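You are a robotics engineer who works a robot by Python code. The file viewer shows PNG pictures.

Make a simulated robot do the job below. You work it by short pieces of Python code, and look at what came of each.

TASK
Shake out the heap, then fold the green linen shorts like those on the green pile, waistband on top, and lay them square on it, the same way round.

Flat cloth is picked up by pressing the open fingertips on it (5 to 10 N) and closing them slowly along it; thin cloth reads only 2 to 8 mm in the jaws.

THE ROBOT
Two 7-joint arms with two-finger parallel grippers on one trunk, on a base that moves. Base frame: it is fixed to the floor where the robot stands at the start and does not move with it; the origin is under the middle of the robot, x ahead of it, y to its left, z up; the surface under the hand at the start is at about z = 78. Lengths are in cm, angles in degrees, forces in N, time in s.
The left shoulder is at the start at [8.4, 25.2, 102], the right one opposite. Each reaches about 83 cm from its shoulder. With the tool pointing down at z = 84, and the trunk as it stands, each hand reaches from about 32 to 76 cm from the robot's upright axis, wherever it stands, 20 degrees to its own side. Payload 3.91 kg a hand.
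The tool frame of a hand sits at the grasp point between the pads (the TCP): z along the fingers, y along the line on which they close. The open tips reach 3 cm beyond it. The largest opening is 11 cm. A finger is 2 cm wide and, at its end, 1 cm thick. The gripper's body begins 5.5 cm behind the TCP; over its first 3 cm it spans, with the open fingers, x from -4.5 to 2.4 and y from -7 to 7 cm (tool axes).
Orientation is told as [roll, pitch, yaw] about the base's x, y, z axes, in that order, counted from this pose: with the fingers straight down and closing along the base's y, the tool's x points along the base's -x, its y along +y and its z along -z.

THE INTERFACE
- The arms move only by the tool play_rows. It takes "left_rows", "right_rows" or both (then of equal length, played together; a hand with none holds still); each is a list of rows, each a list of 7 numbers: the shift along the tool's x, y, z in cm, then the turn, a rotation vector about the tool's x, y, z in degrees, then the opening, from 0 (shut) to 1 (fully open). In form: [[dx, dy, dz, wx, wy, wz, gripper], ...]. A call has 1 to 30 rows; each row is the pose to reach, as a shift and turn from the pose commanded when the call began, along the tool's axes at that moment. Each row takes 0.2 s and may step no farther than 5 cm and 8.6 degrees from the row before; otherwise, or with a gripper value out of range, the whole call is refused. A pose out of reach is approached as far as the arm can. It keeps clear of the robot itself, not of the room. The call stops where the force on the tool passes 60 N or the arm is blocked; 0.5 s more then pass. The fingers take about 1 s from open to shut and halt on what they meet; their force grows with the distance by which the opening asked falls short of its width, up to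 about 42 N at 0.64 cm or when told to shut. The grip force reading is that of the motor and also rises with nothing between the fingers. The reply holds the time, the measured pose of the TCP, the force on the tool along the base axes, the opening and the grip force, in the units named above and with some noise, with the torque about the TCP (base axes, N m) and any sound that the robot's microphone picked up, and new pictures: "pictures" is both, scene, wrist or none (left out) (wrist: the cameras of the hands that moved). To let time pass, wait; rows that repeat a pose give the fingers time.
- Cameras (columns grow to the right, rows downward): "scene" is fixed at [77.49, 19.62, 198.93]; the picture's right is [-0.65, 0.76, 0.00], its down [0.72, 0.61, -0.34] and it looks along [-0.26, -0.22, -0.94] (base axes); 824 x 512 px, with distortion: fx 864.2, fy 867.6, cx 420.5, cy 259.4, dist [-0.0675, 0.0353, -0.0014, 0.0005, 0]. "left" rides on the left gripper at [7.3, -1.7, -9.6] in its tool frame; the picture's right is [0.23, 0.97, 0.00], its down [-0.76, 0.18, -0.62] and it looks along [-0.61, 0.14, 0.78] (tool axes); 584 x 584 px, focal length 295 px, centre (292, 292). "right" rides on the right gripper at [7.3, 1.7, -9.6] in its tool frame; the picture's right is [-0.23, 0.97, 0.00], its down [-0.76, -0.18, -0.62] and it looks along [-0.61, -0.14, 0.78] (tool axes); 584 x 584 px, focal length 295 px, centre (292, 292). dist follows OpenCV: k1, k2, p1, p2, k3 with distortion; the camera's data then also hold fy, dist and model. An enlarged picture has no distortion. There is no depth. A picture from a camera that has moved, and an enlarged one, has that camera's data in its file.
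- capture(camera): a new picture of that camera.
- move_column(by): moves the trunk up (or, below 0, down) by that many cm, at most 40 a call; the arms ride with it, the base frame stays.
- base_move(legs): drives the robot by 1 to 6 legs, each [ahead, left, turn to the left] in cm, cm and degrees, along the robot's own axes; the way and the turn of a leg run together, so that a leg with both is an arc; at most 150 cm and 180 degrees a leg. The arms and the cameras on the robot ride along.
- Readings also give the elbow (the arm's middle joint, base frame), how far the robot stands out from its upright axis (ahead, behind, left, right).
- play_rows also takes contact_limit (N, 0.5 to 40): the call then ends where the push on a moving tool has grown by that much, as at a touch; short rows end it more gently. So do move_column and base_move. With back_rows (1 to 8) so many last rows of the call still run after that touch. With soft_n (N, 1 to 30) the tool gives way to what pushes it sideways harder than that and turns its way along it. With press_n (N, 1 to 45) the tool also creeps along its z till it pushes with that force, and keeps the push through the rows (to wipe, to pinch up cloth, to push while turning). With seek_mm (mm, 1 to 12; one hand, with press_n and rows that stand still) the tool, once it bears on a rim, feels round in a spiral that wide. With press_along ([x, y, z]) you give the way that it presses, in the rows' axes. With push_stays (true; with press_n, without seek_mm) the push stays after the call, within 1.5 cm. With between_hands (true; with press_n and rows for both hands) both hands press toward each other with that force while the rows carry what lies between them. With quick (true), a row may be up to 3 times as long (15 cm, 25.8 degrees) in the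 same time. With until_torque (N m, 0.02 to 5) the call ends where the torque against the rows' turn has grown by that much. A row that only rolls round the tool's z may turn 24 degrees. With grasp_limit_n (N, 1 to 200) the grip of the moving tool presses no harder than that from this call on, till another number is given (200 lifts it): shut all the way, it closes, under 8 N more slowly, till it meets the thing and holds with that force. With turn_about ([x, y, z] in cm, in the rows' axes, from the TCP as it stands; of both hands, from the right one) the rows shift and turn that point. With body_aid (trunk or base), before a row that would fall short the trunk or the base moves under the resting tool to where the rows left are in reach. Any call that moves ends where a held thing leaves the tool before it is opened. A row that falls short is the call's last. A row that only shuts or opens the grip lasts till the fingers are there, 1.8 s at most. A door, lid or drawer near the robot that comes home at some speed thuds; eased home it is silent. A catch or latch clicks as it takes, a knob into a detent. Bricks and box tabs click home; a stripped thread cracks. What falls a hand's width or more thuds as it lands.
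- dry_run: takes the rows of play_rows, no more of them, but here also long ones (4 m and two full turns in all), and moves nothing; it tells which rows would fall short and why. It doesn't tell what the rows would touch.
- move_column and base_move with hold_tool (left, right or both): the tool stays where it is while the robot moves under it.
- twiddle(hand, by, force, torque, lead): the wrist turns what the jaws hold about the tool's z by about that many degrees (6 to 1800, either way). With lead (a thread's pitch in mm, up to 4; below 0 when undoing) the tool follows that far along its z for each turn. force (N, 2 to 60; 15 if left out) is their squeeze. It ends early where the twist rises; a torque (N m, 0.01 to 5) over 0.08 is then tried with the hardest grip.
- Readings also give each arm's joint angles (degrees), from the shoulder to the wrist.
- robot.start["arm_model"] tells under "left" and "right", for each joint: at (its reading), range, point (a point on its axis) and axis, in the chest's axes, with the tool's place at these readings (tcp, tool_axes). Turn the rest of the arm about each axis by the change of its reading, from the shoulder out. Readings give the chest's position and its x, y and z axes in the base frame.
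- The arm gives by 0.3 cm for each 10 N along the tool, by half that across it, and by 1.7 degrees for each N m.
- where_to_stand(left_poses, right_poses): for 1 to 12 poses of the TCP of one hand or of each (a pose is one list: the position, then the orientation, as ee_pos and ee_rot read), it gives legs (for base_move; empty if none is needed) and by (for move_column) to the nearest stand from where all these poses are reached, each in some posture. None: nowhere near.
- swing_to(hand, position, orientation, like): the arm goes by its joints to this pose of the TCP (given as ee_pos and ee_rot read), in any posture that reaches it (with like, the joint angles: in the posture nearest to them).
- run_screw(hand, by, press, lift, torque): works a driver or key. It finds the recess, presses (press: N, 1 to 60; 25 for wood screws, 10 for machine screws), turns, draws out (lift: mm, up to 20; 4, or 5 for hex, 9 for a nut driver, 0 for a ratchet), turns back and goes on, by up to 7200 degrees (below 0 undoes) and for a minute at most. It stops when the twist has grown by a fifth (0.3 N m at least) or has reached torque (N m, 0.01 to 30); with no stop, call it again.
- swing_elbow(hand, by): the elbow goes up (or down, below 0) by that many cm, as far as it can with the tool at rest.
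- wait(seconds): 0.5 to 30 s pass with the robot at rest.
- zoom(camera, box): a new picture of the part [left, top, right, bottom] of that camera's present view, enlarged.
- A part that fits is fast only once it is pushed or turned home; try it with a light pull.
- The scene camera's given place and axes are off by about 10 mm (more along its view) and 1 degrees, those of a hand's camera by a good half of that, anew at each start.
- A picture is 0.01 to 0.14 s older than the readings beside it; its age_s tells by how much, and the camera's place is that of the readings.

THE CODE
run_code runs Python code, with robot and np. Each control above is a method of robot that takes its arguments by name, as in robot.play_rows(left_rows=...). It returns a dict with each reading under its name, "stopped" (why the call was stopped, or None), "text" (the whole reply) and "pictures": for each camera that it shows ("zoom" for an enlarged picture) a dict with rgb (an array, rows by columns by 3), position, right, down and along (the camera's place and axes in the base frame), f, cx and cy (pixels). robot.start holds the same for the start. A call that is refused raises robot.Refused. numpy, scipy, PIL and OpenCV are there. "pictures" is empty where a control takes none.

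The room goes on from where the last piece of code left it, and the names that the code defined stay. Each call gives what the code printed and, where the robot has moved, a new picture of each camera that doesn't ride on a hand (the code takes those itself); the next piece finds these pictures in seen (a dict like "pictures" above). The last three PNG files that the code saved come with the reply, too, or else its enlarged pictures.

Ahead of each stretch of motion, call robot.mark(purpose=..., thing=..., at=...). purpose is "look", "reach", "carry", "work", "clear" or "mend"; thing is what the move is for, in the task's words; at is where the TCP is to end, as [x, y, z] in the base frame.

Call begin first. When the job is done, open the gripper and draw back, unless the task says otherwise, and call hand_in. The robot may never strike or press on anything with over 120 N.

Request:
begin()

```text
The code runs in /workdir/runs/start0.
clock: 0.0
left_ee_pos: [39.48, 18.25, 110.4]
left_ee_rot: [0.2, 0.4, 0.0]
left_contact_force: [0.0, 0.0, 0.0]
left_moment: [0.0, 0.0, 0.0]
left_grip_width: 11.0
left_grasp_force: 0.0
left_joint angles: [161.6, 41.9, -84.7, 109.1, -52.3, 107.9, -105.4]
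left_elbow: [29.61, 45.19, 118.39]
right_ee_pos: [33.93, -13.14, 108.21]
right_ee_rot: [0.0, 0.3, 0.2]
right_contact_force: [0.0, 0.0, 0.0]
right_moment: [0.0, 0.0, 0.0]
right_grip_width: 11.0
right_grasp_force: 0.0
right_joint angles: [156.5, 36.2, -75.6, 118.6, -49.9, 104.2, -89.1]
right_elbow: [32.3, -42.5, 117.79]
trunk travel left (down, up): [-28.1, 23.4]
robot x, y, heading: [0.09, -0.06, 0.1]
stands out: [44.0, 32.0, 52.0, 50.0]
chest position: [6.74, 0.0, 103.18]
chest axes: [[0.8229, 0.0, -0.5682], [0.0, 1.0, 0.0], [0.5682, 0.0, 0.8229]]
at 0 s; pictures: scene
```

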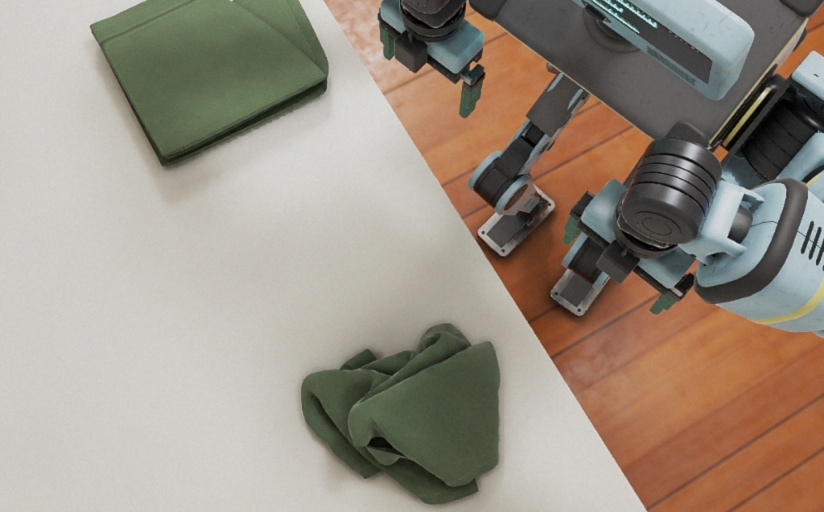

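```python
from PIL import Image
import json
print(robot.start.keys())
for k,v in robot.start.items():
    if k not in('pictures','text'): print(k, v)
def save(p,name): Image.fromarray(np.asarray(p['rgb']).astype(np.uint8)).save(name)
r=robot.zoom(camera='scene',box=[70,0,350,190]); z1=r['pictures']['zoom']; save(z1,'z1.png')
print({k:v for k,v in z1.items() if k!='rgb'}, z1['rgb'].shape)
r=robot.zoom(camera='scene',box=[280,300,530,512]); z2=r['pictures']['zoom']; save(z2,'z2.png')
print({k:v for k,v in z2.items() if k!='rgb'}, z2['rgb'].shape)
r=robot.capture(camera='left'); L0=r['pictures']['left']
r=robot.capture(camera='right'); R0=r['pictures']['right']
print({k:v for k,v in L0.items() if k!='rgb'})
Image.fromarray(np.hstack([L0['rgb'],R0['rgb']]).astype(np.uint8)).save('w.png')
print({k:v for k,v in robot.start['pictures']['scene'].items() if k!='rgb'})
```

```text
dict_keys(['stopped', 'text', 'clock', 'left_ee_pos', 'left_ee_rot', 'left_contact_force', 'left_moment', 'left_grip_width', 'left_grasp_force', 'left_joint angles', 'left_elbow', 'right_ee_pos', 'right_ee_rot', 'right_contact_force', 'right_moment', 'right_grip_width', 'right_grasp_force', 'right_joint angles', 'right_elbow', 'trunk travel left (down, up)', 'robot x, y, heading', 'stands out', 'chest position', 'chest axes', 'pictures', 'arm_model'])
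stopped None
clock 0.0
left_ee_pos [39.48, 18.25, 110.4]
left_ee_rot [0.2, 0.4, 0.0]
left_contact_force [0.0, 0.0, 0.0]
left_moment [0.0, 0.0, 0.0]
left_grip_width 11.0
left_grasp_force 0.0
left_joint angles [161.6, 41.9, -84.7, 109.1, -52.3, 107.9, -105.4]
left_elbow [29.61, 45.19, 118.39]
right_ee_pos [33.93, -13.14, 108.21]
right_ee_rot [0.0, 0.3, 0.2]
right_contact_force [0.0, 0.0, 0.0]
right_moment [0.0, 0.0, 0.0]
right_grip_width 11.0
right_grasp_force 0.0
right_joint angles [156.5, 36.2, -75.6, 118.6, -49.9, 104.2, -89.1]
right_elbow [32.3, -42.5, 117.79]
trunk travel left (down, up) [-28.1, 23.4]
robot x, y, heading [0.09, -0.06, 0.1]
stands out [44.0, 32.0, 52.0, 50.0]
chest position [6.74, 0.0, 103.18]
chest axes [[0.8229, 0.0, -0.5682], [0.0, 1.0, 0.0], [0.5682, 0.0, 0.8229]]
arm_model {'left': {'at': [161.65, 41.93, -84.71, 109.06, -52.34, 107.89, -105.44], 'range': [[-66.0, 170.0], [-23.0, 147.0], [-147.0, 147.0], [2.0, 144.0], [-164.0, 164.0], [-115.0, 115.0], [-172.0, 172.0]], 'point': [[2.0, 18.2, 0.0], [2.0, 25.2, 0.0], [4.34, 31.87, 7.05], [10.16, 45.22, 25.48], [11.33, 37.36, 32.0], [12.14, 18.18, 40.23], [15.24, 18.2, 35.68]], 'axis': [[0.0, -1.0, 0.0], [-0.9491, 0.0, 0.3149], [-0.2343, -0.6683, -0.7061], [0.9645, -0.0685, -0.2551], [-0.0389, 0.9184, -0.3938], [0.7961, 0.2667, 0.5432], [-0.5627, -0.0039, 0.8267]], 'slides': [False, False, False, False, False, False, False], 'tcp': [22.83, 18.25, 24.52], 'tool_axes': [[-0.8267, -0.0005, -0.5627], [-0.0026, 1.0, 0.003], [0.5627, 0.0039, -0.8267]]}, 'right': {'at': [156.5, 36.15, -75.56, 118.6, -49.94, 104.24, -89.13], 'range': [[-66.0, 170.0], [-23.0, 147.0], [-147.0, 147.0], [2.0, 144.0], [-164.0, 164.0], [-115.0, 115.0], [-172.0, 172.0]], 'point': [[2.0, -18.2, 0.0], [2.0, -25.2, 0.0], [5.22, -31.09,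 7.39], [12.71, -42.49, 26.51], [12.04, -33.4, 31.25], [8.81, -13.15, 35.28], [11.91, -13.15, 30.74]], 'axis': [[0.0, -1.0, 0.0], [0.917, 0.0, -0.3988], [0.322, -0.59, 0.7404], [-0.9467, -0.2013, 0.2513], [-0.1548, 0.9689, 0.1929], [-0.8254, -0.0195, -0.5642], [0.5643, 0.0006, -0.8256]], 'slides': [False, False, False, False, False, False, False], 'tcp': [19.53, -13.14, 19.6], 'tool_axes': [[-0.8256, -0.0043, -0.5643], [-0.0039, 1.0, -0.0019], [0.5643, 0.0006, -0.8256]]}}
{'position': array([ 77.49,  19.62, 198.93]), 'right': array([-0.6499,  0.76  ,  0.    ]), 'down': array([ 0.7154,  0.6118, -0.3376]), 'along': array([-0.2566, -0.2194, -0.9413]), 'f': 2290.4, 'cx': 977.0, 'cy': 694.2, 'age_s': 0.115} (511, 824, 3)
{'position': array([ 77.49,  19.62, 198.93]), 'right': array([-0.6499,  0.76  ,  0.    ]), 'down': array([ 0.7154,  0.6118, -0.3376]), 'along': array([-0.2566, -0.2194, -0.9413]), 'f': 2069.7, 'cx': 449.6, 'cy': -97.0, 'age_s': 0.115} (511, 824, 3)
{'position': array([ 32.27,  16.5 , 119.99]), 'right': array([-0.2266,  0.974 ,  0.0067]), 'down': array([0.7664, 0.1739, 0.6184]), 'along': array([ 0.6012,  0.1453, -0.7858]), 'f': 295.1, 'cx': 292.0, 'cy': 292.0, 'age_s': 0.103}
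{'position': array([ 77.49,  19.62, 198.93]), 'right': array([-0.6499,  0.76  ,  0.    ]), 'down': array([ 0.7154,  0.6118, -0.3376]), 'along': array([-0.2566, -0.2194, -0.9413]), 'f': 864.2, 'cx': 420.5, 'cy': 259.4, 'fy': 867.6, 'dist': array([-0.0675,  0.0353, -0.0014,  0.0005,  0.    ]), 'model': 'radial', 'age_s': 0.115}
at 0 s; pictures: z1.png, z2.png, w.png
```

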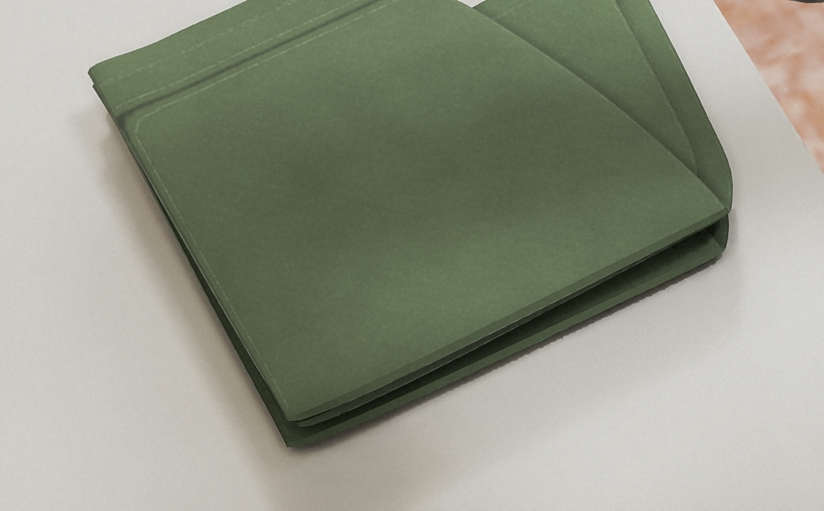

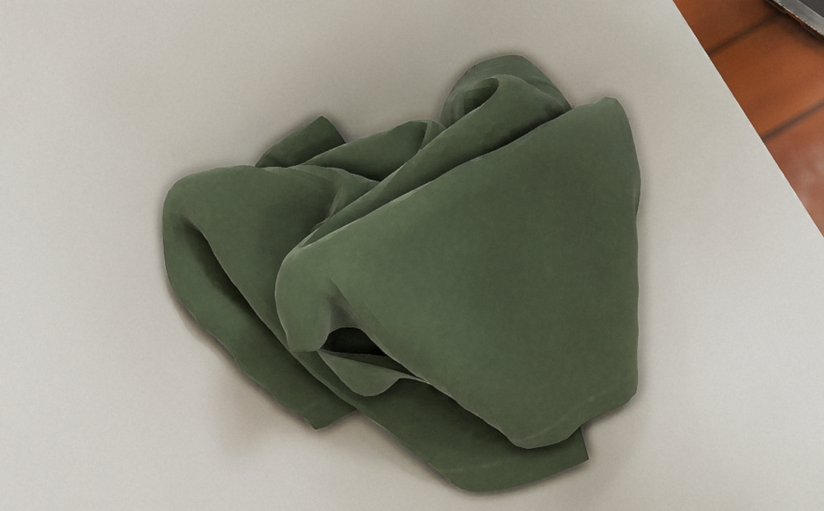

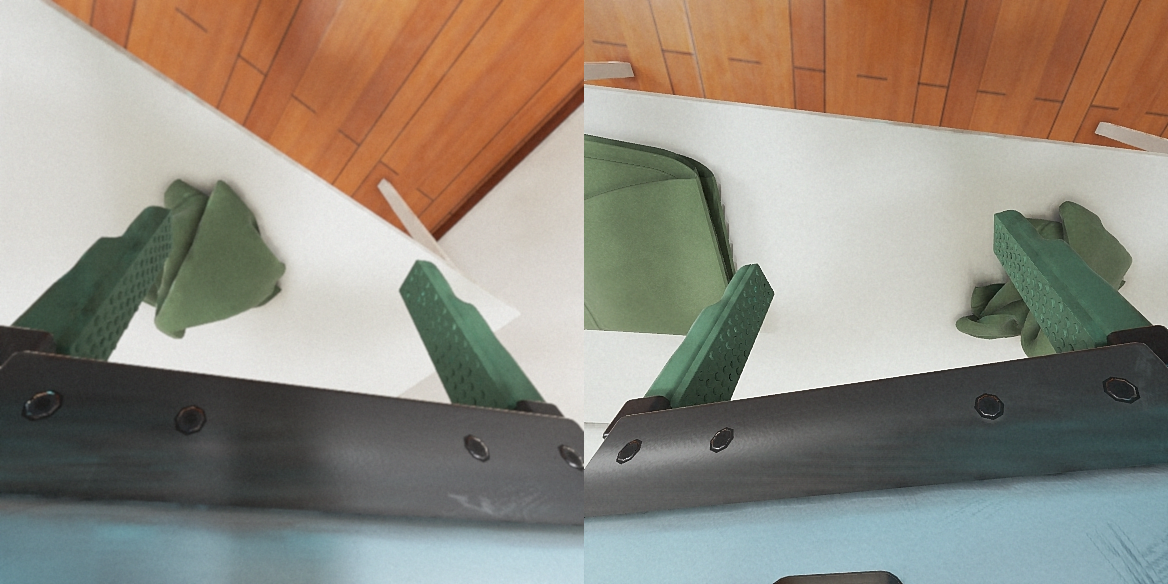

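```python
import cv2
from scipy.spatial.transform import Rotation as Rot
def proj(p,P):
    P=np.asarray(P,float); d=P-np.array(p['position'])
    z=d@np.array(p['along']); x=d@np.array(p['right'])/z; y=d@np.array(p['down'])/z
    if 'dist' in p and p['dist'] is not None:
        k1,k2,p1,p2,k3=p['dist']; r2=x*x+y*y; g=1+k1*r2+k2*r2**2+k3*r2**3
        x,y=x*g+2*p1*x*y+p2*(r2+2*x*x), y*g+p1*(r2+2*y*y)+2*p2*x*y
    u=p['f']*x+p['cx']; v=p.get('fy',p['f'])*y+p['cy']
    u=np.where(z>0,u,-1e4)
    return np.stack([u,v],-1)
def ray(p,u,v):
    x=(u-p['cx'])/p['f']; y=(v-p['cy'])/p.get('fy',p['f'])
    if 'dist' in p and p['dist'] is not None:
        K=np.array([[p['f'],0,p['cx']],[0,p.get('fy',p['f']),p['cy']],[0,0,1]])
        x,y=cv2.undistortPoints(np.array([[[u,v]]],float),K,np.array(p['dist']))[0,0]
    d=np.array(p['along'])+x*np.array(p['right'])+y*np.array(p['down']); return d/np.linalg.norm(d)
def hit(p,u,v,z=78):
    d=ray(p,u,v); o=np.array(p['position']); return np.round(o+d*(z-o[2])/d[2],2)
def tri(obs):
    A=np.zeros((3,3));b=np.zeros(3)
    for p,u,v in obs:
        d=ray(p,u,v);M=np.eye(3)-np.outer(d,d);A+=M;b+=M@np.array(p['position'])
    X=np.linalg.solve(A,b)
    return np.round(X,2),[round(float(np.linalg.norm(np.cross(X-np.array(p['position']),ray(p,u,v)))),2) for p,u,v in obs]
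def top(p,name=None,xr=(20,110),yr=(-65,60),z=78,s=8,grid=10,gain=1.0):
    # picture: up = +x, left = +y
    xs=np.arange(xr[1],xr[0],-1/s); ys=np.arange(yr[1],yr[0],-1/s)
    X,Y=np.meshgrid(xs,ys,indexing='ij'); uv=proj(p,np.stack([X,Y,np.full_like(X,z)],-1)).astype(np.float32)
    im=cv2.remap(np.ascontiguousarray(p['rgb']).astype(np.uint8),uv[...,0],uv[...,1],cv2.INTER_CUBIC)
    if gain!=1: im=np.clip(im.astype(float)*gain,0,255).astype(np.uint8)
    if grid:
        ov=im.copy()
        for x in range(int(np.ceil(xr[0]/grid))*grid,int(xr[1])+1,grid):
            r=int(round((xr[1]-x)*s)); cv2.line(ov,(0,r),(im.shape[1],r),(0,0,255),1); cv2.putText(im,str(x),(2,r-2),0,0.45,(255,0,0),1);cv2.putText(ov,str(x),(2,r-2),0,0.45,(255,0,0),1)
        for y in range(int(np.ceil(yr[0]/grid))*grid,int(yr[1])+1,grid):
            c=int(round((yr[1]-y)*s)); cv2.line(ov,(c,0),(c,im.shape[0]),(0,0,255),1); cv2.putText(im,str(y),(c+2,12),0,0.45,(255,0,0),1);cv2.putText(ov,str(y),(c+2,12),0,0.45,(255,0,0),1)
        im=cv2.addWeighted(im,0.75,ov,0.25,0)
    if name: Image.fromarray(im).save(name)
    return im
S0=robot.start['pictures']['scene']
top(S0,'t.png',xr=(0,130),yr=(-80,70),s=6)
a=top(L0,None,xr=(-20,110),yr=(-80,90),s=4); b=top(R0,None,xr=(-20,110),yr=(-80,90),s=4)
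Image.fromarray(np.hstack([a,b])).save('tw.png')
for uv in [(91,27),(163,166),(327,88),(328,66),(320,0),(647,511)]: print(uv,hit(S0,*uv))
```

```text
(91, 27) [ 49.11 -76.99  78.  ]
(163, 166) [ 58.9  -49.02  78.  ]
(327, 88) [ 32.16 -38.89  78.  ]
(328, 66) [ 29.06 -41.54  78.  ]
(320, 0) [ 20.52 -51.26  78.  ]
(647, 511) [52.05 38.36 78.  ]
at 0 s; pictures: t.png, tw.png
```

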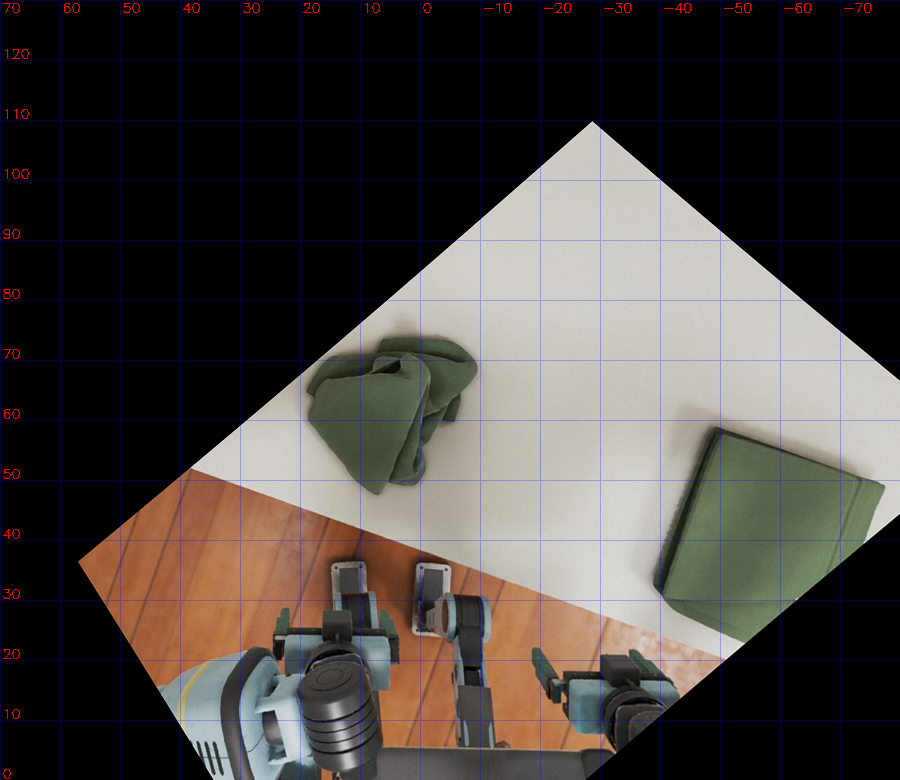

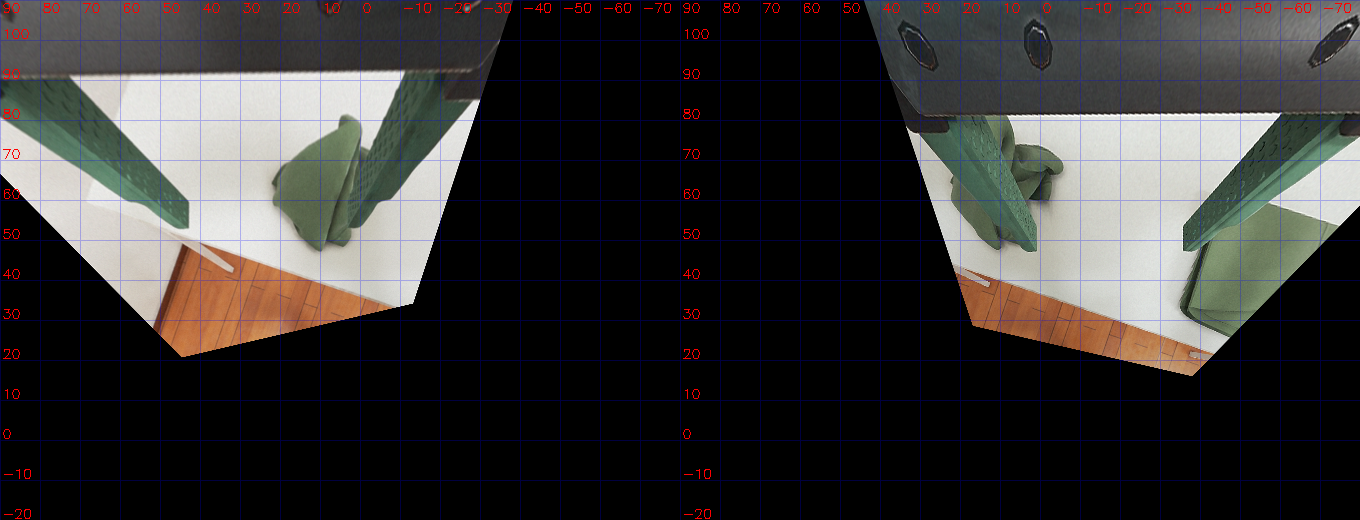

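```python
def Z(cam,box,name=None,gamma=None):
    p=robot.zoom(camera=cam,box=box)['pictures']['zoom']
    if name:
        im=np.asarray(p['rgb']).astype(float)
        if gamma: im=255*(im/255)**gamma
        Image.fromarray(im.clip(0,255).astype(np.uint8)).save(name)
    return p
za=Z('scene',[80,0,220,87],'a.png',0.7); zb=Z('scene',[205,0,345,110],'b.png',0.7); zc=Z('scene',[140,85,300,185],'c.png',0.7)
```

```text
at 0 s; pictures: a.png, b.png, c.png
```

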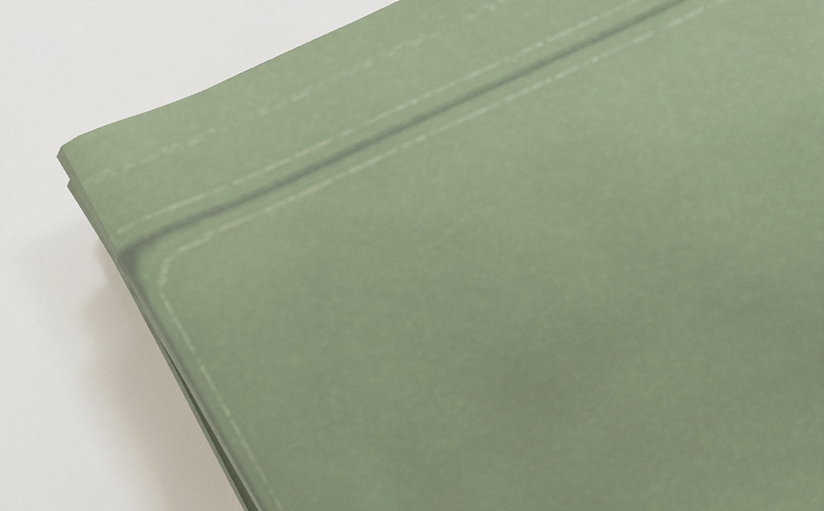

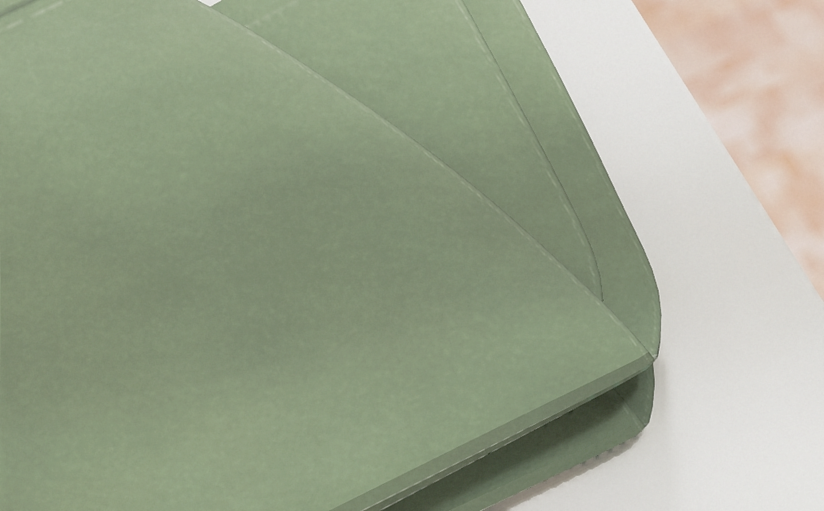

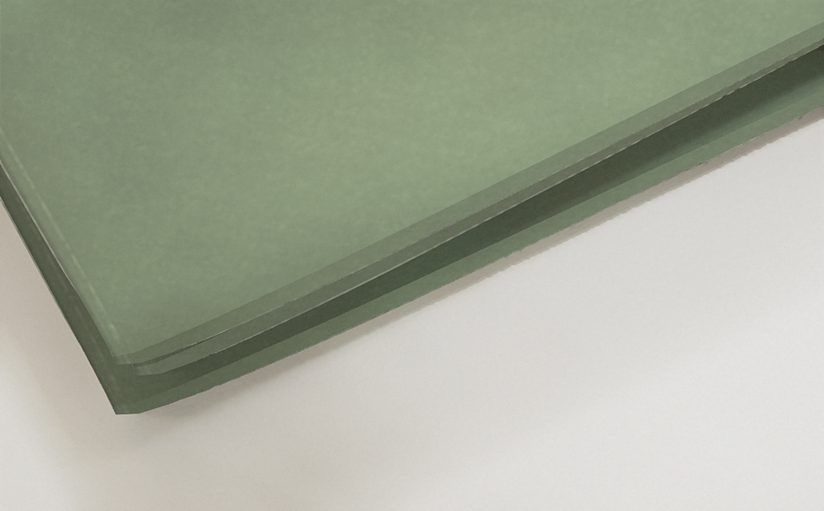

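```python
zd=Z('right',[0,120,220,340],'a.png',0.8); ze=Z('right',[360,180,560,380],'b.png',0.8); zf=Z('left',[120,165,300,345],'c.png',0.8)
```

```text
at 0 s; pictures: a.png, b.png, c.png
```

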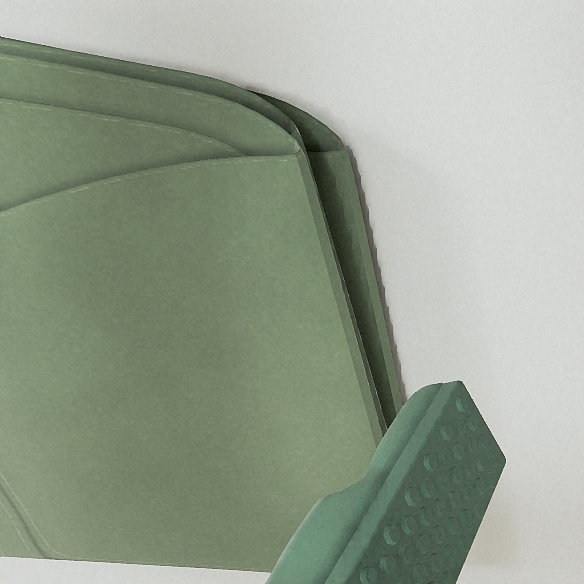

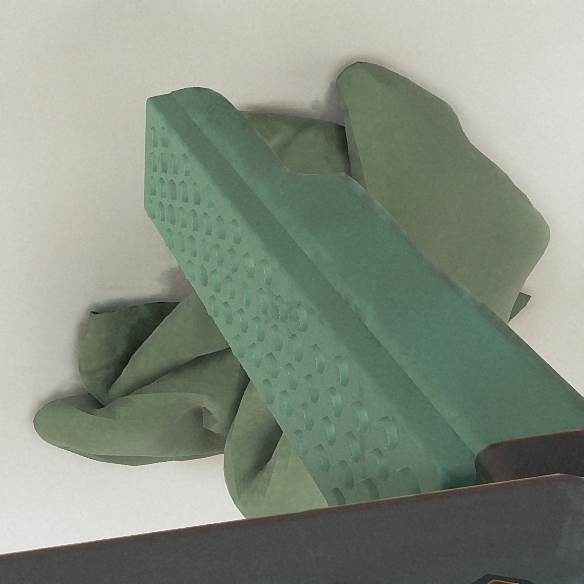

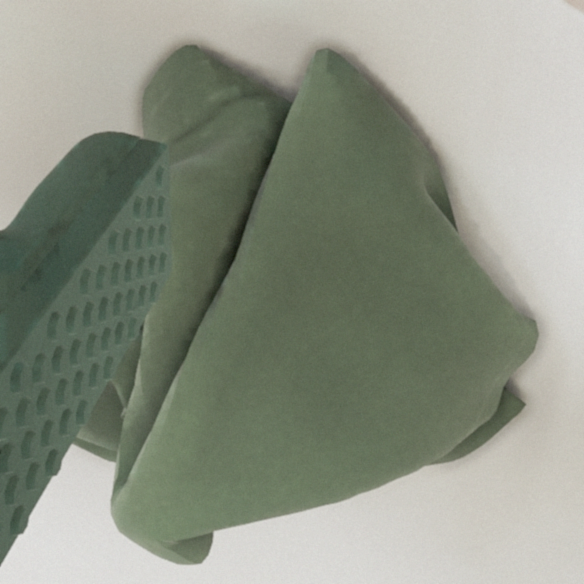

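```python
def ZC(cam,box,name,lo=None,hi=None):
    p=robot.zoom(camera=cam,box=box)['pictures']['zoom']
    im=np.asarray(p['rgb']).astype(float)
    im=(im-(lo or 15))/((hi or 150)-(lo or 15))*255
    Image.fromarray(im.clip(0,255).astype(np.uint8)).save(name)
    return p
ha=ZC('scene',[295,335,435,422],'a.png'); hb=ZC('scene',[375,315,515,402],'b.png'); hc=ZC('scene',[295,395,455,495],'c.png')
```

```text
at 0 s; pictures: a.png, b.png, c.png
```

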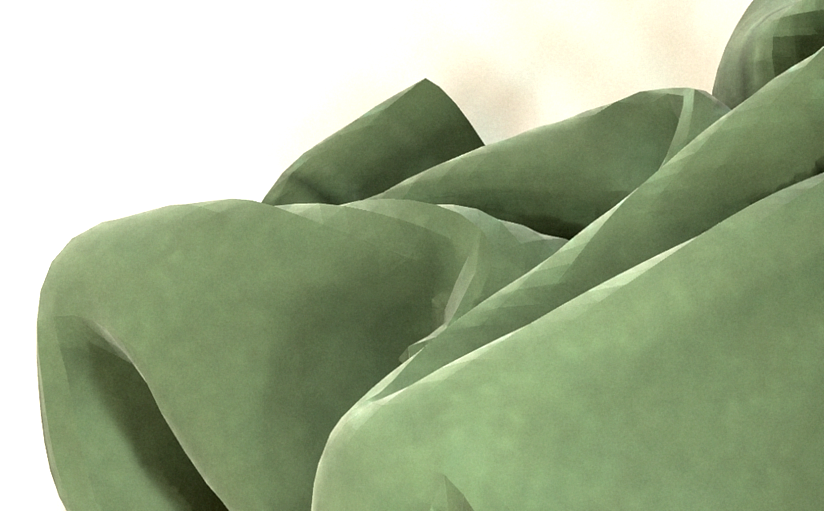

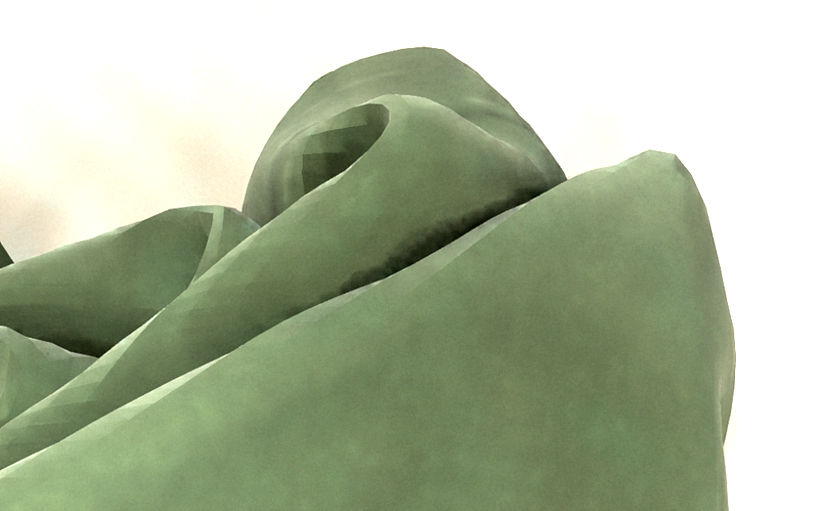

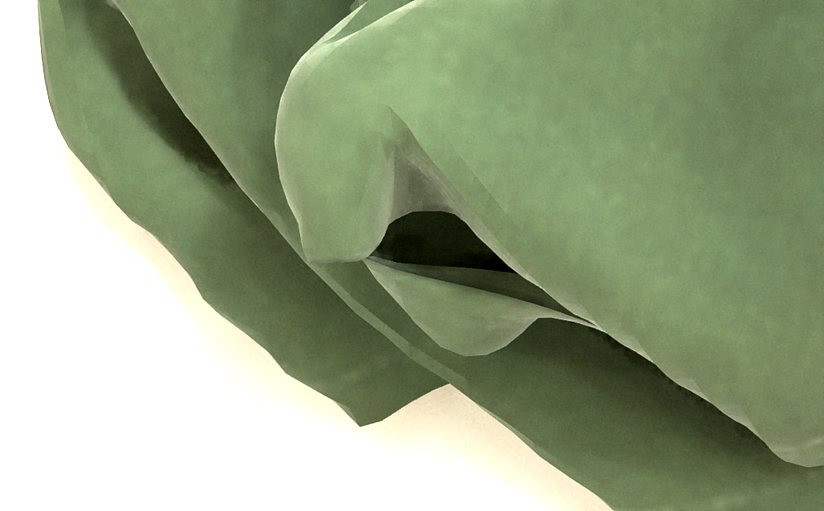

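```python
def ZA(cam,box,name,lo=15,hi=150,n=4):
    ps=[robot.zoom(camera=cam,box=box)['pictures']['zoom'] for i in range(n)]
    im=np.mean([np.asarray(p['rgb']).astype(float) for p in ps],0)
    im=(im-lo)/(hi-lo)*255
    Image.fromarray(im.clip(0,255).astype(np.uint8)).save(name)
    return ps[0]
hd=ZA('scene',[390,420,530,510],'a.png',20,130); he=ZA('right',[365,270,455,360],'b.png',20,170); hf=ZA('right',[410,190,500,280],'c.png',20,170)
```

```text
at 0 s; pictures: a.png, b.png, c.png
```

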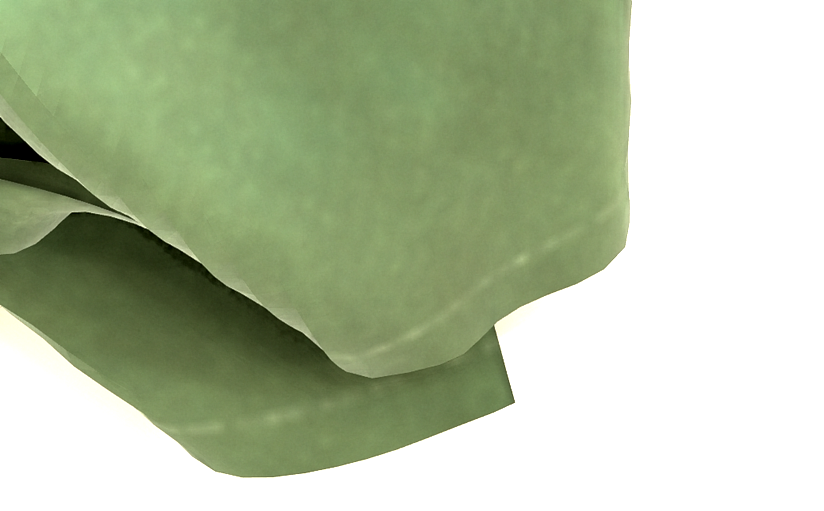

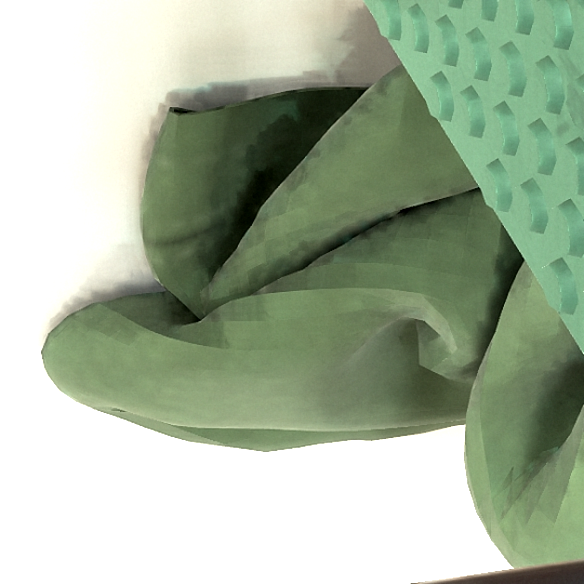

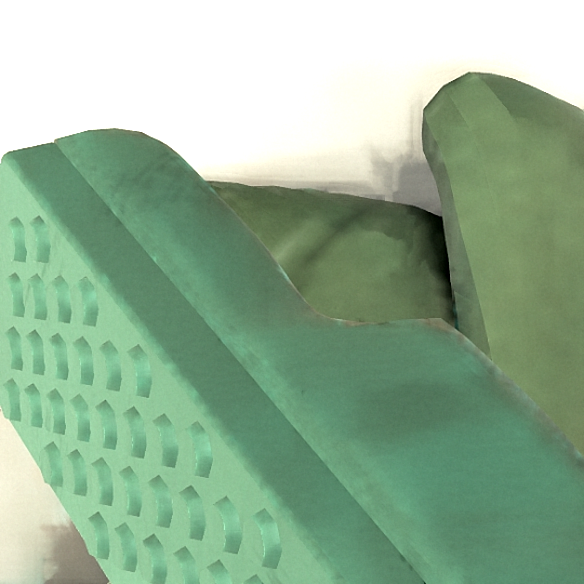

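```python
print('pile near fold corner top',tri([(zb,655,358),(zd,298,150)]))
print('pile near fold corner low',tri([(zb,648,425),(zd,345,148)]))
print('waist corner',tri([(ha,426,79),(he,170,108)]))
print('hem corner',tri([(hd,514,402),(zf,525,404)]))
print('tip',tri([(hb,660,152),(zf,324,49),(hf,470,73)]))
th=np.radians(-19.4); U=np.array([np.cos(th),np.sin(th),0]); V=np.array([-np.sin(th),np.cos(th),0]); EZ=np.array([0,0,1.])
def T2B(u,v,z): return u*U+v*V+z*EZ
def B2T(P): P=np.asarray(P,float); return np.round(np.array([P@U,P@V,P[2]]),2)
def topT(p,name=None,ur=(25,115),vr=(-70,65),z=78,s=7,grid=10,lo=0,hi=255):
    us=np.arange(ur[1],ur[0],-1/s); vs=np.arange(vr[1],vr[0],-1/s)
    A,B=np.meshgrid(us,vs,indexing='ij'); P=A[...,None]*U+B[...,None]*V+z*EZ
    uv=proj(p,P).astype(np.float32)
    im=cv2.remap(np.ascontiguousarray(p['rgb']).astype(np.uint8),uv[...,0],uv[...,1],cv2.INTER_CUBIC)
    im=((im.astype(float)-lo)/(hi-lo)*255).clip(0,255).astype(np.uint8)
    if grid:
        ov=im.copy()
        for x in range(int(np.ceil(ur[0]/grid))*grid,int(ur[1])+1,grid):
            r=int(round((ur[1]-x)*s)); cv2.line(ov,(0,r),(im.shape[1],r),(0,0,255),1)
            for q in(im,ov): cv2.putText(q,str(x),(2,r-2),0,0.45,(255,0,0),1)
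        for y in range(int(np.ceil(vr[0]/grid))*grid,int(vr[1])+1,grid):
            c=int(round((vr[1]-y)*s)); cv2.line(ov,(c,0),(c,im.shape[0]),(0,0,255),1)
            for q in(im,ov): cv2.putText(q,str(y),(c+2,12),0,0.45,(255,0,0),1)
        im=cv2.addWeighted(im,0.8,ov,0.2,0)
    if name: Image.fromarray(im).save(name)
    return im
topT(S0,'t.png',ur=(20,120),vr=(-75,65))
topT(z1,'t2.png',ur=(32,80),vr=(-65,-15),z=81.5,s=16,grid=5,hi=200)
for nm,p,uv in [('S edge',S0,(647,511)),('S edge',S0,(324,0)),('L',L0,(48,0)),('L',L0,(400,235)),('R',R0,(0,86)),('R',R0,(583,152))]: print(nm,B2T(hit(p,*uv)))
```

```text
pile near fold corner top (array([ 32.52, -36.96,  81.19]), [1.59, 1.59])
pile near fold corner low (array([ 33.48, -36.56,  78.41]), [1.7, 1.7])
waist corner (array([59.4 , -3.72, 79.73]), [1.61, 1.61])
hem corner (array([64.56, 20.75, 77.93]), [1.63, 1.63])
tip (array([47.29,  8.98, 79.29]), [2.15, 1.24, 1.0])
S edge [36.35 53.47 78.  ]
S edge [ 35.81 -41.2   78.  ]
L [34.08  3.09 78.  ]
L [33.96 52.55 78.  ]
R [ 35.02 -33.81  78.  ]
R [34.04 35.25 78.  ]
at 0 s; pictures: t.png, t2.png
```

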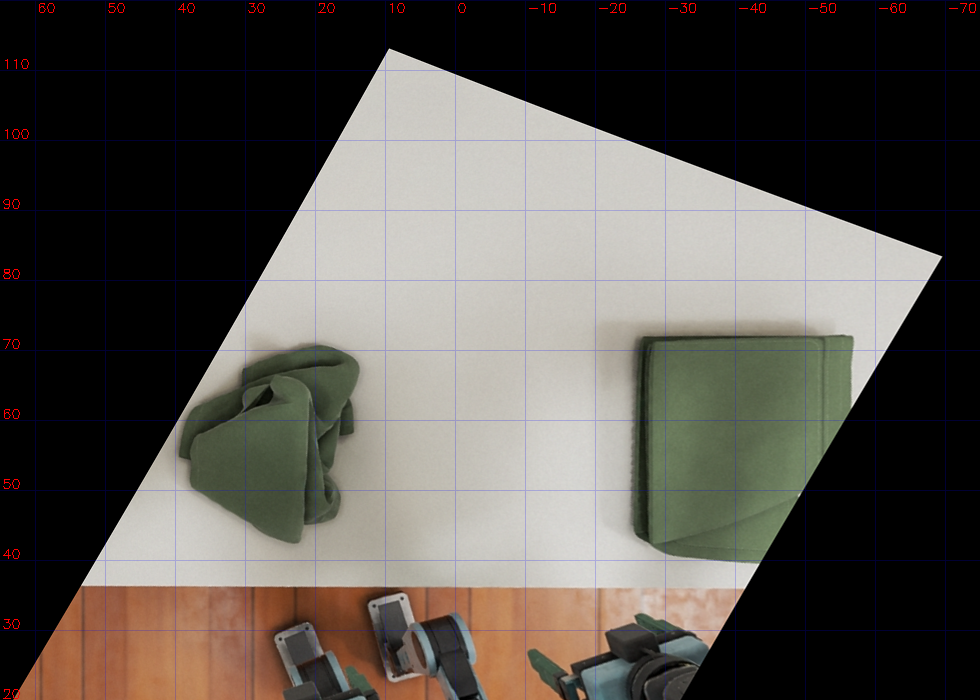

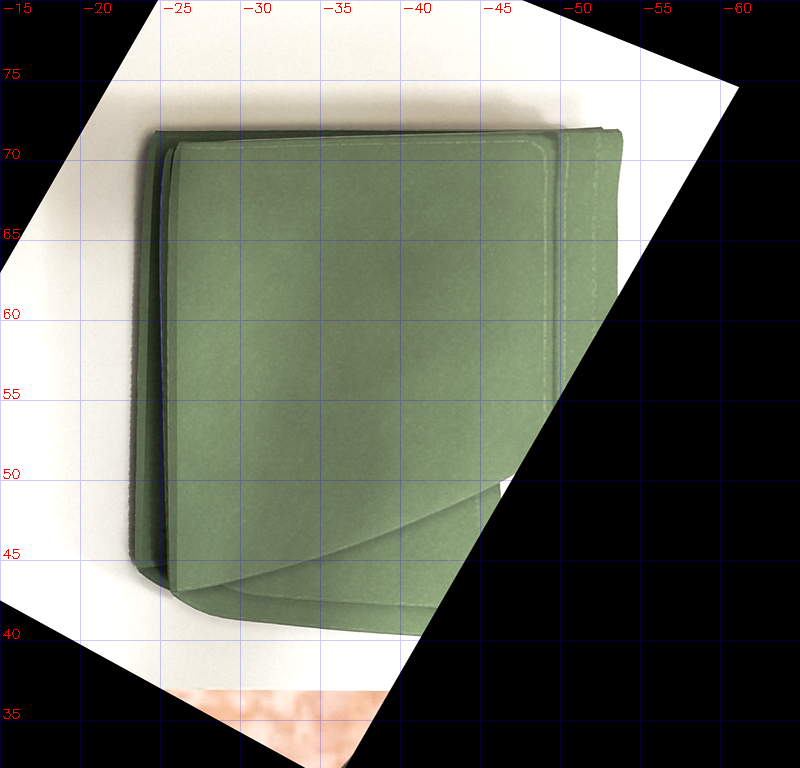

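```python
def Rm(rot): # tool axes as columns in base
    return Rot.from_euler('xyz',rot,degrees=True).as_matrix()@np.diag([-1.,1,-1])
def marks(p,pts,name,cols=None,im=None):
    im=np.ascontiguousarray(p['rgb'] if im is None else im).astype(np.uint8).copy()
    for i,P in enumerate(pts):
        u,v=proj(p,P); cv2.circle(im,(int(round(u)),int(round(v))),3,(255,0,0),-1); cv2.putText(im,str(i),(int(u)+4,int(v)),0,0.4,(255,255,0),1)
    if name: Image.fromarray(im).save(name)
    return im
st=robot.start
def tips(st,h):
    R=Rm(st[h+'_ee_rot']);p=np.array(st[h+'_ee_pos']);w=st[h+'_grip_width']/2
    return [p+R@np.array([x,s*w,3]) for s in(-1,1) for x in(-1,1)]
fr=Z('scene',[365,0,525,125]); fl=Z('scene',[545,200,715,325])
marks(fr,tips(st,'right'),'a.png'); marks(fl,tips(st,'left'),'b.png')
Image.fromarray(np.hstack([marks(L0,tips(st,'left'),None),marks(R0,tips(st,'right'),None)])).save('c.png')
```

```text
at 0 s; pictures: a.png, b.png, c.png
```

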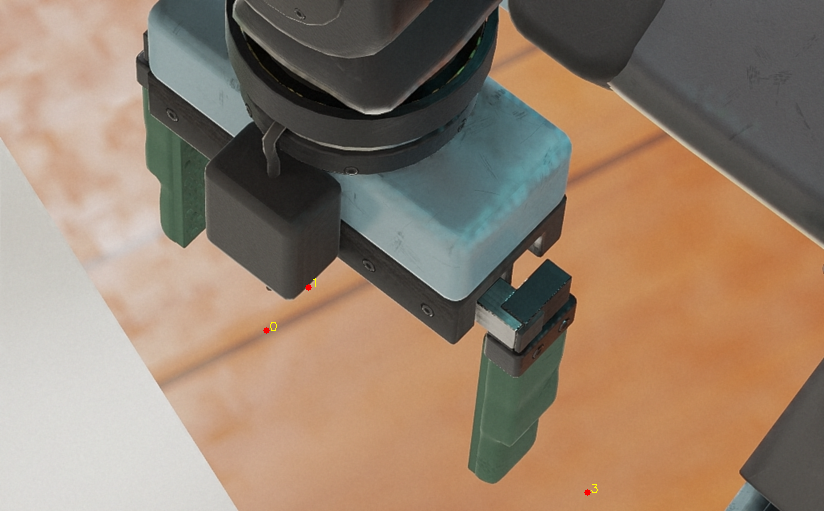

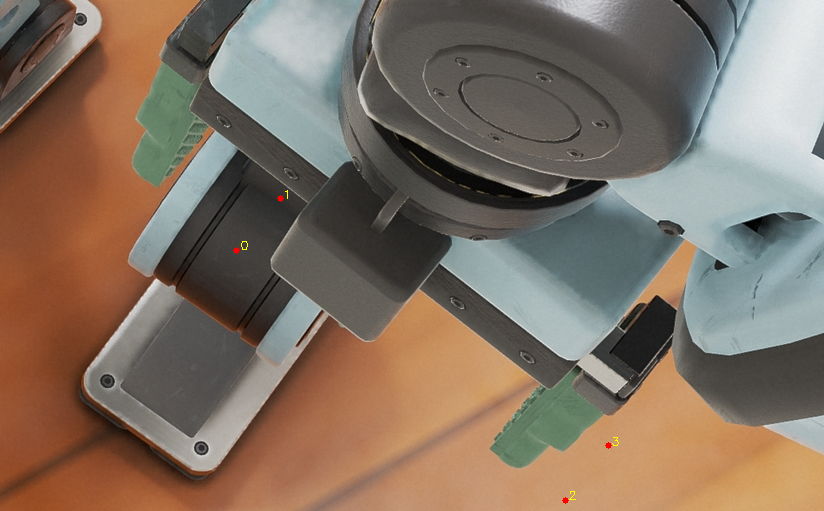

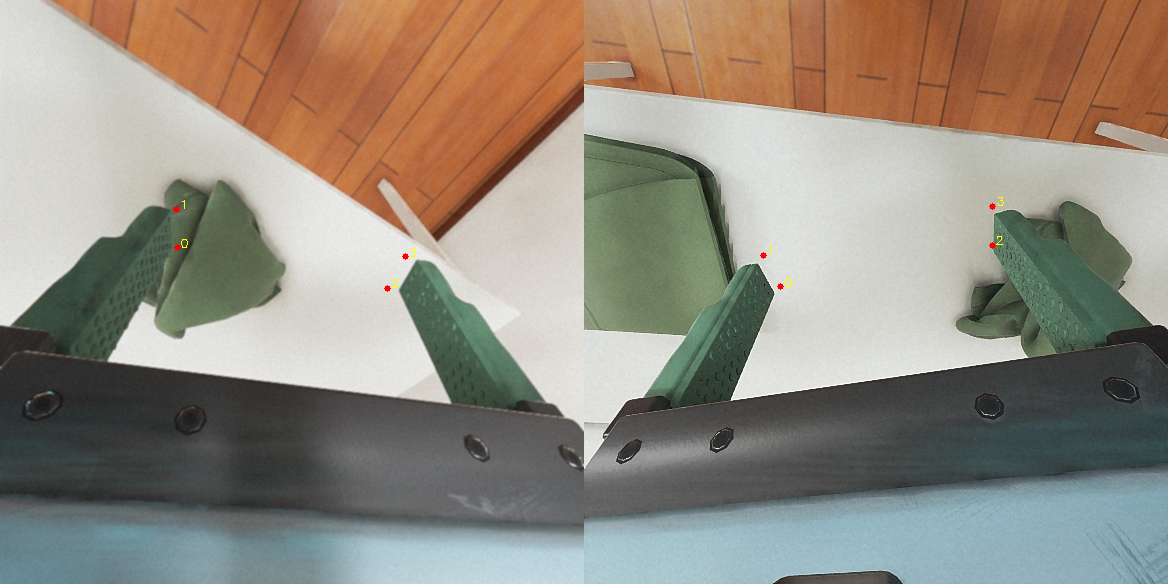

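```python
from scipy.optimize import least_squares
def corr(p,c,Rt=np.eye(3)):
    # c: shift(3, cm), rotvec(3, deg) in the frame Rt
    q=dict(p); dR=Rot.from_rotvec(Rt@np.radians(c[3:6])).as_matrix()
    q['position']=np.array(p['position'])+Rt@c[:3]
    for k in('right','down','along'): q[k]=dR@np.array(p[k])
    return q
RL=Rm(st['left_ee_rot']);RR=Rm(st['right_ee_rot'])
feats=[[('s',zb,655,358),('r',zd,298,150)],[('s',zb,648,425),('r',zd,345,148)],[('s',ha,426,79),('r',he,170,108)],[('s',hd,514,402),('l',zf,525,404)]]
tipobs=[('s',fr,'right',-1,-1,187,247),('s',fr,'right',-1,1,469,467),('s',fl,'left',-1,-1,158,186),('s',fl,'left',-1,1,490,449),
('l',L0,'left',1,-1,170,211),('l',L0,'left',1,1,416,261),('l',L0,'left',-1,1,400,290),('r',R0,'right',1,-1,173,264),('r',R0,'right',-1,-1,190,292),('r',R0,'right',1,1,410,213),('r',R0,'right',-1,1,410,246)]
edge=[('s',S0,647,511),('s',S0,324,0),('l',L0,48,0),('l',L0,400,235),('r',R0,0,86),('r',R0,583,152)]
def cam(k,p,x):
    return corr(p,x[0:6]) if k=='s' else corr(p,x[6:12],RL) if k=='l' else corr(p,x[12:18],RR)
def res(x):
    r=list(x[0:3]/1.0)+list(x[3:6]/1.0)+list(x[6:9]/.4)+list(x[9:12]/.6)+list(x[12:15]/.4)+list(x[15:18]/.6)
    hw,ho,tz=x[18:21]; r+=[(hw-1)/.15,(ho-5.5)/.15,(tz-3)/.15]
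    off={'left':x[21:24],'right':x[24:27]}; r+=list(x[21:27]/.25)
    for k,p,h,a,b,u,v in tipobs:
        P=np.array(st[h+'_ee_pos'])+Rm(st[h+'_ee_rot'])@np.array([a*hw,b*ho,tz])+(off[h] if k=='s' else 0)
        r+=list((proj(cam(k,p,x),P)-[u,v])/(5 if k=='s' else 1.5))
    for i,f in enumerate(feats):
        P=x[30+3*i:33+3*i]
        for k,p,u,v in f:
            o=0 if k=='s' else off['left' if k=='l' else 'right']
            r+=list((proj(cam(k,p,x),P-o)-[u,v])/(p['f']/ (600 if k=='s' else 300)))
    r+=[(x[30+9+2]-x[29]-0.4)/.4,(x[29]-78)/.7]
    return np.array(r)
x0=np.zeros(42); x0[18:21]=[1,5.5,3]; x0[29]=78
for i,f in enumerate(feats): x0[30+3*i:33+3*i]=tri([o[1:] for o in f])[0]
sol=least_squares(res,x0); X=sol.x; np.set_printoptions(precision=2,suppress=True,linewidth=150)
print(X[:6],X[6:12],X[12:18],X[18:21],X[21:27],X[29]); print(X[30:].reshape(-1,3)); print(sol.fun)
for k,p,u,v in edge: print(k,B2T(hit(cam(k,p,X),u,v,X[29])))
```

```text
[-0.24  0.83 -0.78  1.19  0.14  0.11] [-0.28 -0.15  0.56 -0.19 -0.14  0.08] [ 0.09  0.1   0.17 -0.38  0.01  0.25] [0.88 5.65 2.87] [ 0.05  0.12  0.03 -0.04 -0.17  0.06] 77.70688109896571
[[ 32.36 -34.39  81.8 ]
 [ 33.28 -34.14  78.71]
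 [ 59.54  -1.96  78.38]
 [ 64.37  22.4   78.01]]
[-0.24  0.83 -0.78  1.19  0.14  0.11 -0.71 -0.38  1.41 -0.32 -0.23  0.13  0.23  0.25  0.44 -0.63  0.02  0.42 -0.77  1.02 -0.9   0.21  0.47  0.1
 -0.15 -0.67  0.24 -0.36  0.46  0.64  0.02 -0.27  0.3   0.26 -0.36  0.24 -0.15 -0.05  0.2  -0.45 -0.18  0.33  0.02 -0.38 -0.36  0.13 -0.35 -0.14
  0.61 -0.16 -0.3   0.16 -0.05  0.08  0.13 -0.08  0.03  0.02  0.01 -0.02  0.01 -0.17 -0.25  0.24  0.17 -0.24 -0.42]
s [34.72 56.38 77.71]
s [ 34.81 -37.05  77.71]
l [34.33  3.4  77.71]
l [34.33 52.55 77.71]
r [ 34.64 -33.45  77.71]
r [34.03 35.86 77.71]
at 0 s; pictures: none, as the robot has not moved
```

```python
CS,CL,CR=X[0:6].copy(),X[6:12].copy(),X[12:18].copy(); ZT=77.7
state=dict(robot.start)
def upd(r):
    for k,v in r.items():
        if k not in('pictures','text'): state[k]=v
    return r
def pose(h): return np.array(state[h+'_ee_pos'],float),Rm(state[h+'_ee_rot'])
def fix(p,cam):
    if cam=='scene': return corr(p,CS)
    return corr(p,CL if cam=='left' else CR,pose(cam)[1])
def cap(cam): return fix(robot.capture(camera=cam)['pictures'][cam],cam)
def show(p,name,lo=0,hi=255,sc=1):
    im=((np.asarray(p['rgb']).astype(float)-lo)/(hi-lo)*255).clip(0,255).astype(np.uint8)
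    if sc!=1: im=cv2.resize(im,None,fx=sc,fy=sc,interpolation=cv2.INTER_CUBIC)
    if name: Image.fromarray(im).save(name)
    return im
def zm(cam,box,name=None,lo=10,hi=190):
    p=fix(robot.zoom(camera=cam,box=[int(b) for b in box])['pictures']['zoom'],cam); show(p,name,lo,hi); return p
RTB=np.stack([U,V,EZ],1)   # table -> base
def RT(yaw=0,pitch=0,roll=0):
    # tool axes in base: tool down, closing along v; roll about u, pitch about v, then yaw (table frame)
    return RTB@Rot.from_euler('xyz',[roll,pitch,yaw],degrees=True).as_matrix()@np.diag([-1.,1,-1])
def RZY(z,y):
    z=RTB@np.array(z,float); z/=np.linalg.norm(z); y=RTB@np.array(y,float); y-=z*(y@z); y/=np.linalg.norm(y)
    return np.stack([np.cross(y,z),y,z],1)
def rpy(R): return Rot.from_matrix(R@np.diag([-1.,1,-1])).as_euler('xyz',degrees=True)
def PT(u,v,z): return T2B(u,v,z)
AM=robot.start['arm_model']
def fk(h,q):
    m=AM[h]; R=np.eye(3); t=np.zeros(3); pts=[]
    for i in range(7):
        a=np.array(m['axis'][i]); p=np.array(m['point'][i]); pts.append(R@p+t)
        Ri=Rot.from_rotvec(a/np.linalg.norm(a)*np.radians(q[i]-m['at'][i])).as_matrix()
        t=t+R@(p-Ri@p); R=R@Ri
    return R@np.array(m['tcp'])+t,R@np.array(m['tool_axes']).T,pts
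def chest(base=None):
    c=np.array(state['chest position'],float); A=np.array(state['chest axes']).T
    if base is None: return c,A
    x,y,hd=state['robot x, y, heading']; R0_=Rot.from_euler('z',hd,degrees=True).as_matrix()
    R1=Rot.from_euler('z',base[2]-19.4,degrees=True).as_matrix()
    return R1@R0_.T@(c-[x,y,0])+T2B(base[0],base[1],0),R1@R0_.T@A
def ik(h,P,R,base=None,q0=None):
    c,A=chest(base); Pc=A.T@(P-c); Rc=A.T@R; rg=np.array(AM[h]['range'])
    q0=np.clip(np.array(state[h+'_joint angles'] if q0 is None else q0,float),rg[:,0]+2.1,rg[:,1]-2.1)
    def f(q):
        p,Rq,_=fk(h,q); return np.r_[p-Pc,np.degrees(Rot.from_matrix(Rq@Rc.T).as_rotvec())*.3,(q-q0)*.002]
    s=least_squares(f,q0,bounds=(rg[:,0]+2,rg[:,1]-2),max_nfev=60)
    return round(float(np.linalg.norm(s.fun[:6])),2),np.round(s.x)
print(fk('left',AM['left']['at'])[0],chest()[0]+chest()[1]@fk('left',AM['left']['at'])[0])
S0c=fix(S0,'scene');L0c=fix(L0,'left');R0c=fix(R0,'right')
print('feet',hit(S0c,503,256,2),hit(S0c,580,316,2),'table legs',B2T(hit(L0c,384,182,0)),B2T(hit(R0c,48,70,0)),B2T(hit(R0c,514,128,0)))
for yaw in(90,-90,0): print(yaw,ik('right',PT(58,19,81),RT(yaw),(10,10,0)),ik('left',PT(58,30,81),RT(yaw),(10,10,0)))
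for z in (120,130,140,150):
  for tl in (0,45,80): print(z,tl,ik('right',PT(55,0,z),RZY([0,np.sin(np.radians(tl)),-np.cos(np.radians(tl))],[-1,0,0]),(10,10,0)))
topT(fix(z2,'scene'),'t.png',ur=(36,76),vr=(8,48),z=78.5,s=20,grid=5,lo=15,hi=170)
```

```text
[22.83 18.25 24.52] [ 39.46  18.25 110.39]
feet [ 9.9  -6.67  2.  ] [ 9.58 16.51  2.  ] table legs [37.68 79.03  0.  ] [ 39.61 -77.75   0.  ] [39.15 79.2  -0.  ]
90 (3.61, array([ 132.,   -1., -102.,   91.,  -90.,   77., -170.])) (0.0, array([ 134.,   45., -105.,  114.,  -87.,   80.,  -23.]))
-90 (0.0, array([ 134.,   -4., -105.,   81.,  -78.,   76.,   -8.])) (5.7, array([ 164.,   27., -145.,  127.,  -97.,   46., -170.]))
0 (0.0, array([ 131.,   -3., -101.,   81.,  -82.,   80.,  -97.])) (0.0, array([ 133.,   45., -104.,  114.,  -88.,   80., -112.]))
120 0 (7.43, array([ 154.,   24.,  -65.,   91.,  -60.,  113., -170.]))
120 45 (3.35, array([ 123.,   16.,  -19.,   99.,  -77.,  113., -170.]))
120 80 (3.23, array([ 105.,    1.,    5.,  112.,  -90.,  106., -170.]))
130 0 (10.36, array([ 163.,   22.,  -64.,   78.,  -57.,  113., -170.]))
130 45 (4.28, array([ 138.,   14.,  -20.,   82.,  -75.,  113., -170.]))
130 80 (2.64, array([ 120.,    2.,    4.,   98.,  -90.,  104., -170.]))
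140 0 (13.93, array([ 168.,   18.,  -58.,   64.,  -58.,  113., -170.]))
140 45 (6.46, array([ 151.,   11.,  -20.,   64.,  -77.,  113., -170.]))
140 80 (3.34, array([ 136.,    4.,    1.,   81.,  -90.,  100., -170.]))
150 0 (18.34, array([ 168.,   13.,  -42.,   52.,  -68.,  113., -170.]))
150 45 (9.92, array([ 163.,    6.,  -12.,   47.,  -87.,  113., -170.]))
150 80 (5.3, array([ 151.,    6.,   -4.,   62.,  -90.,   93., -170.]))
at 0 s; pictures: t.png
```

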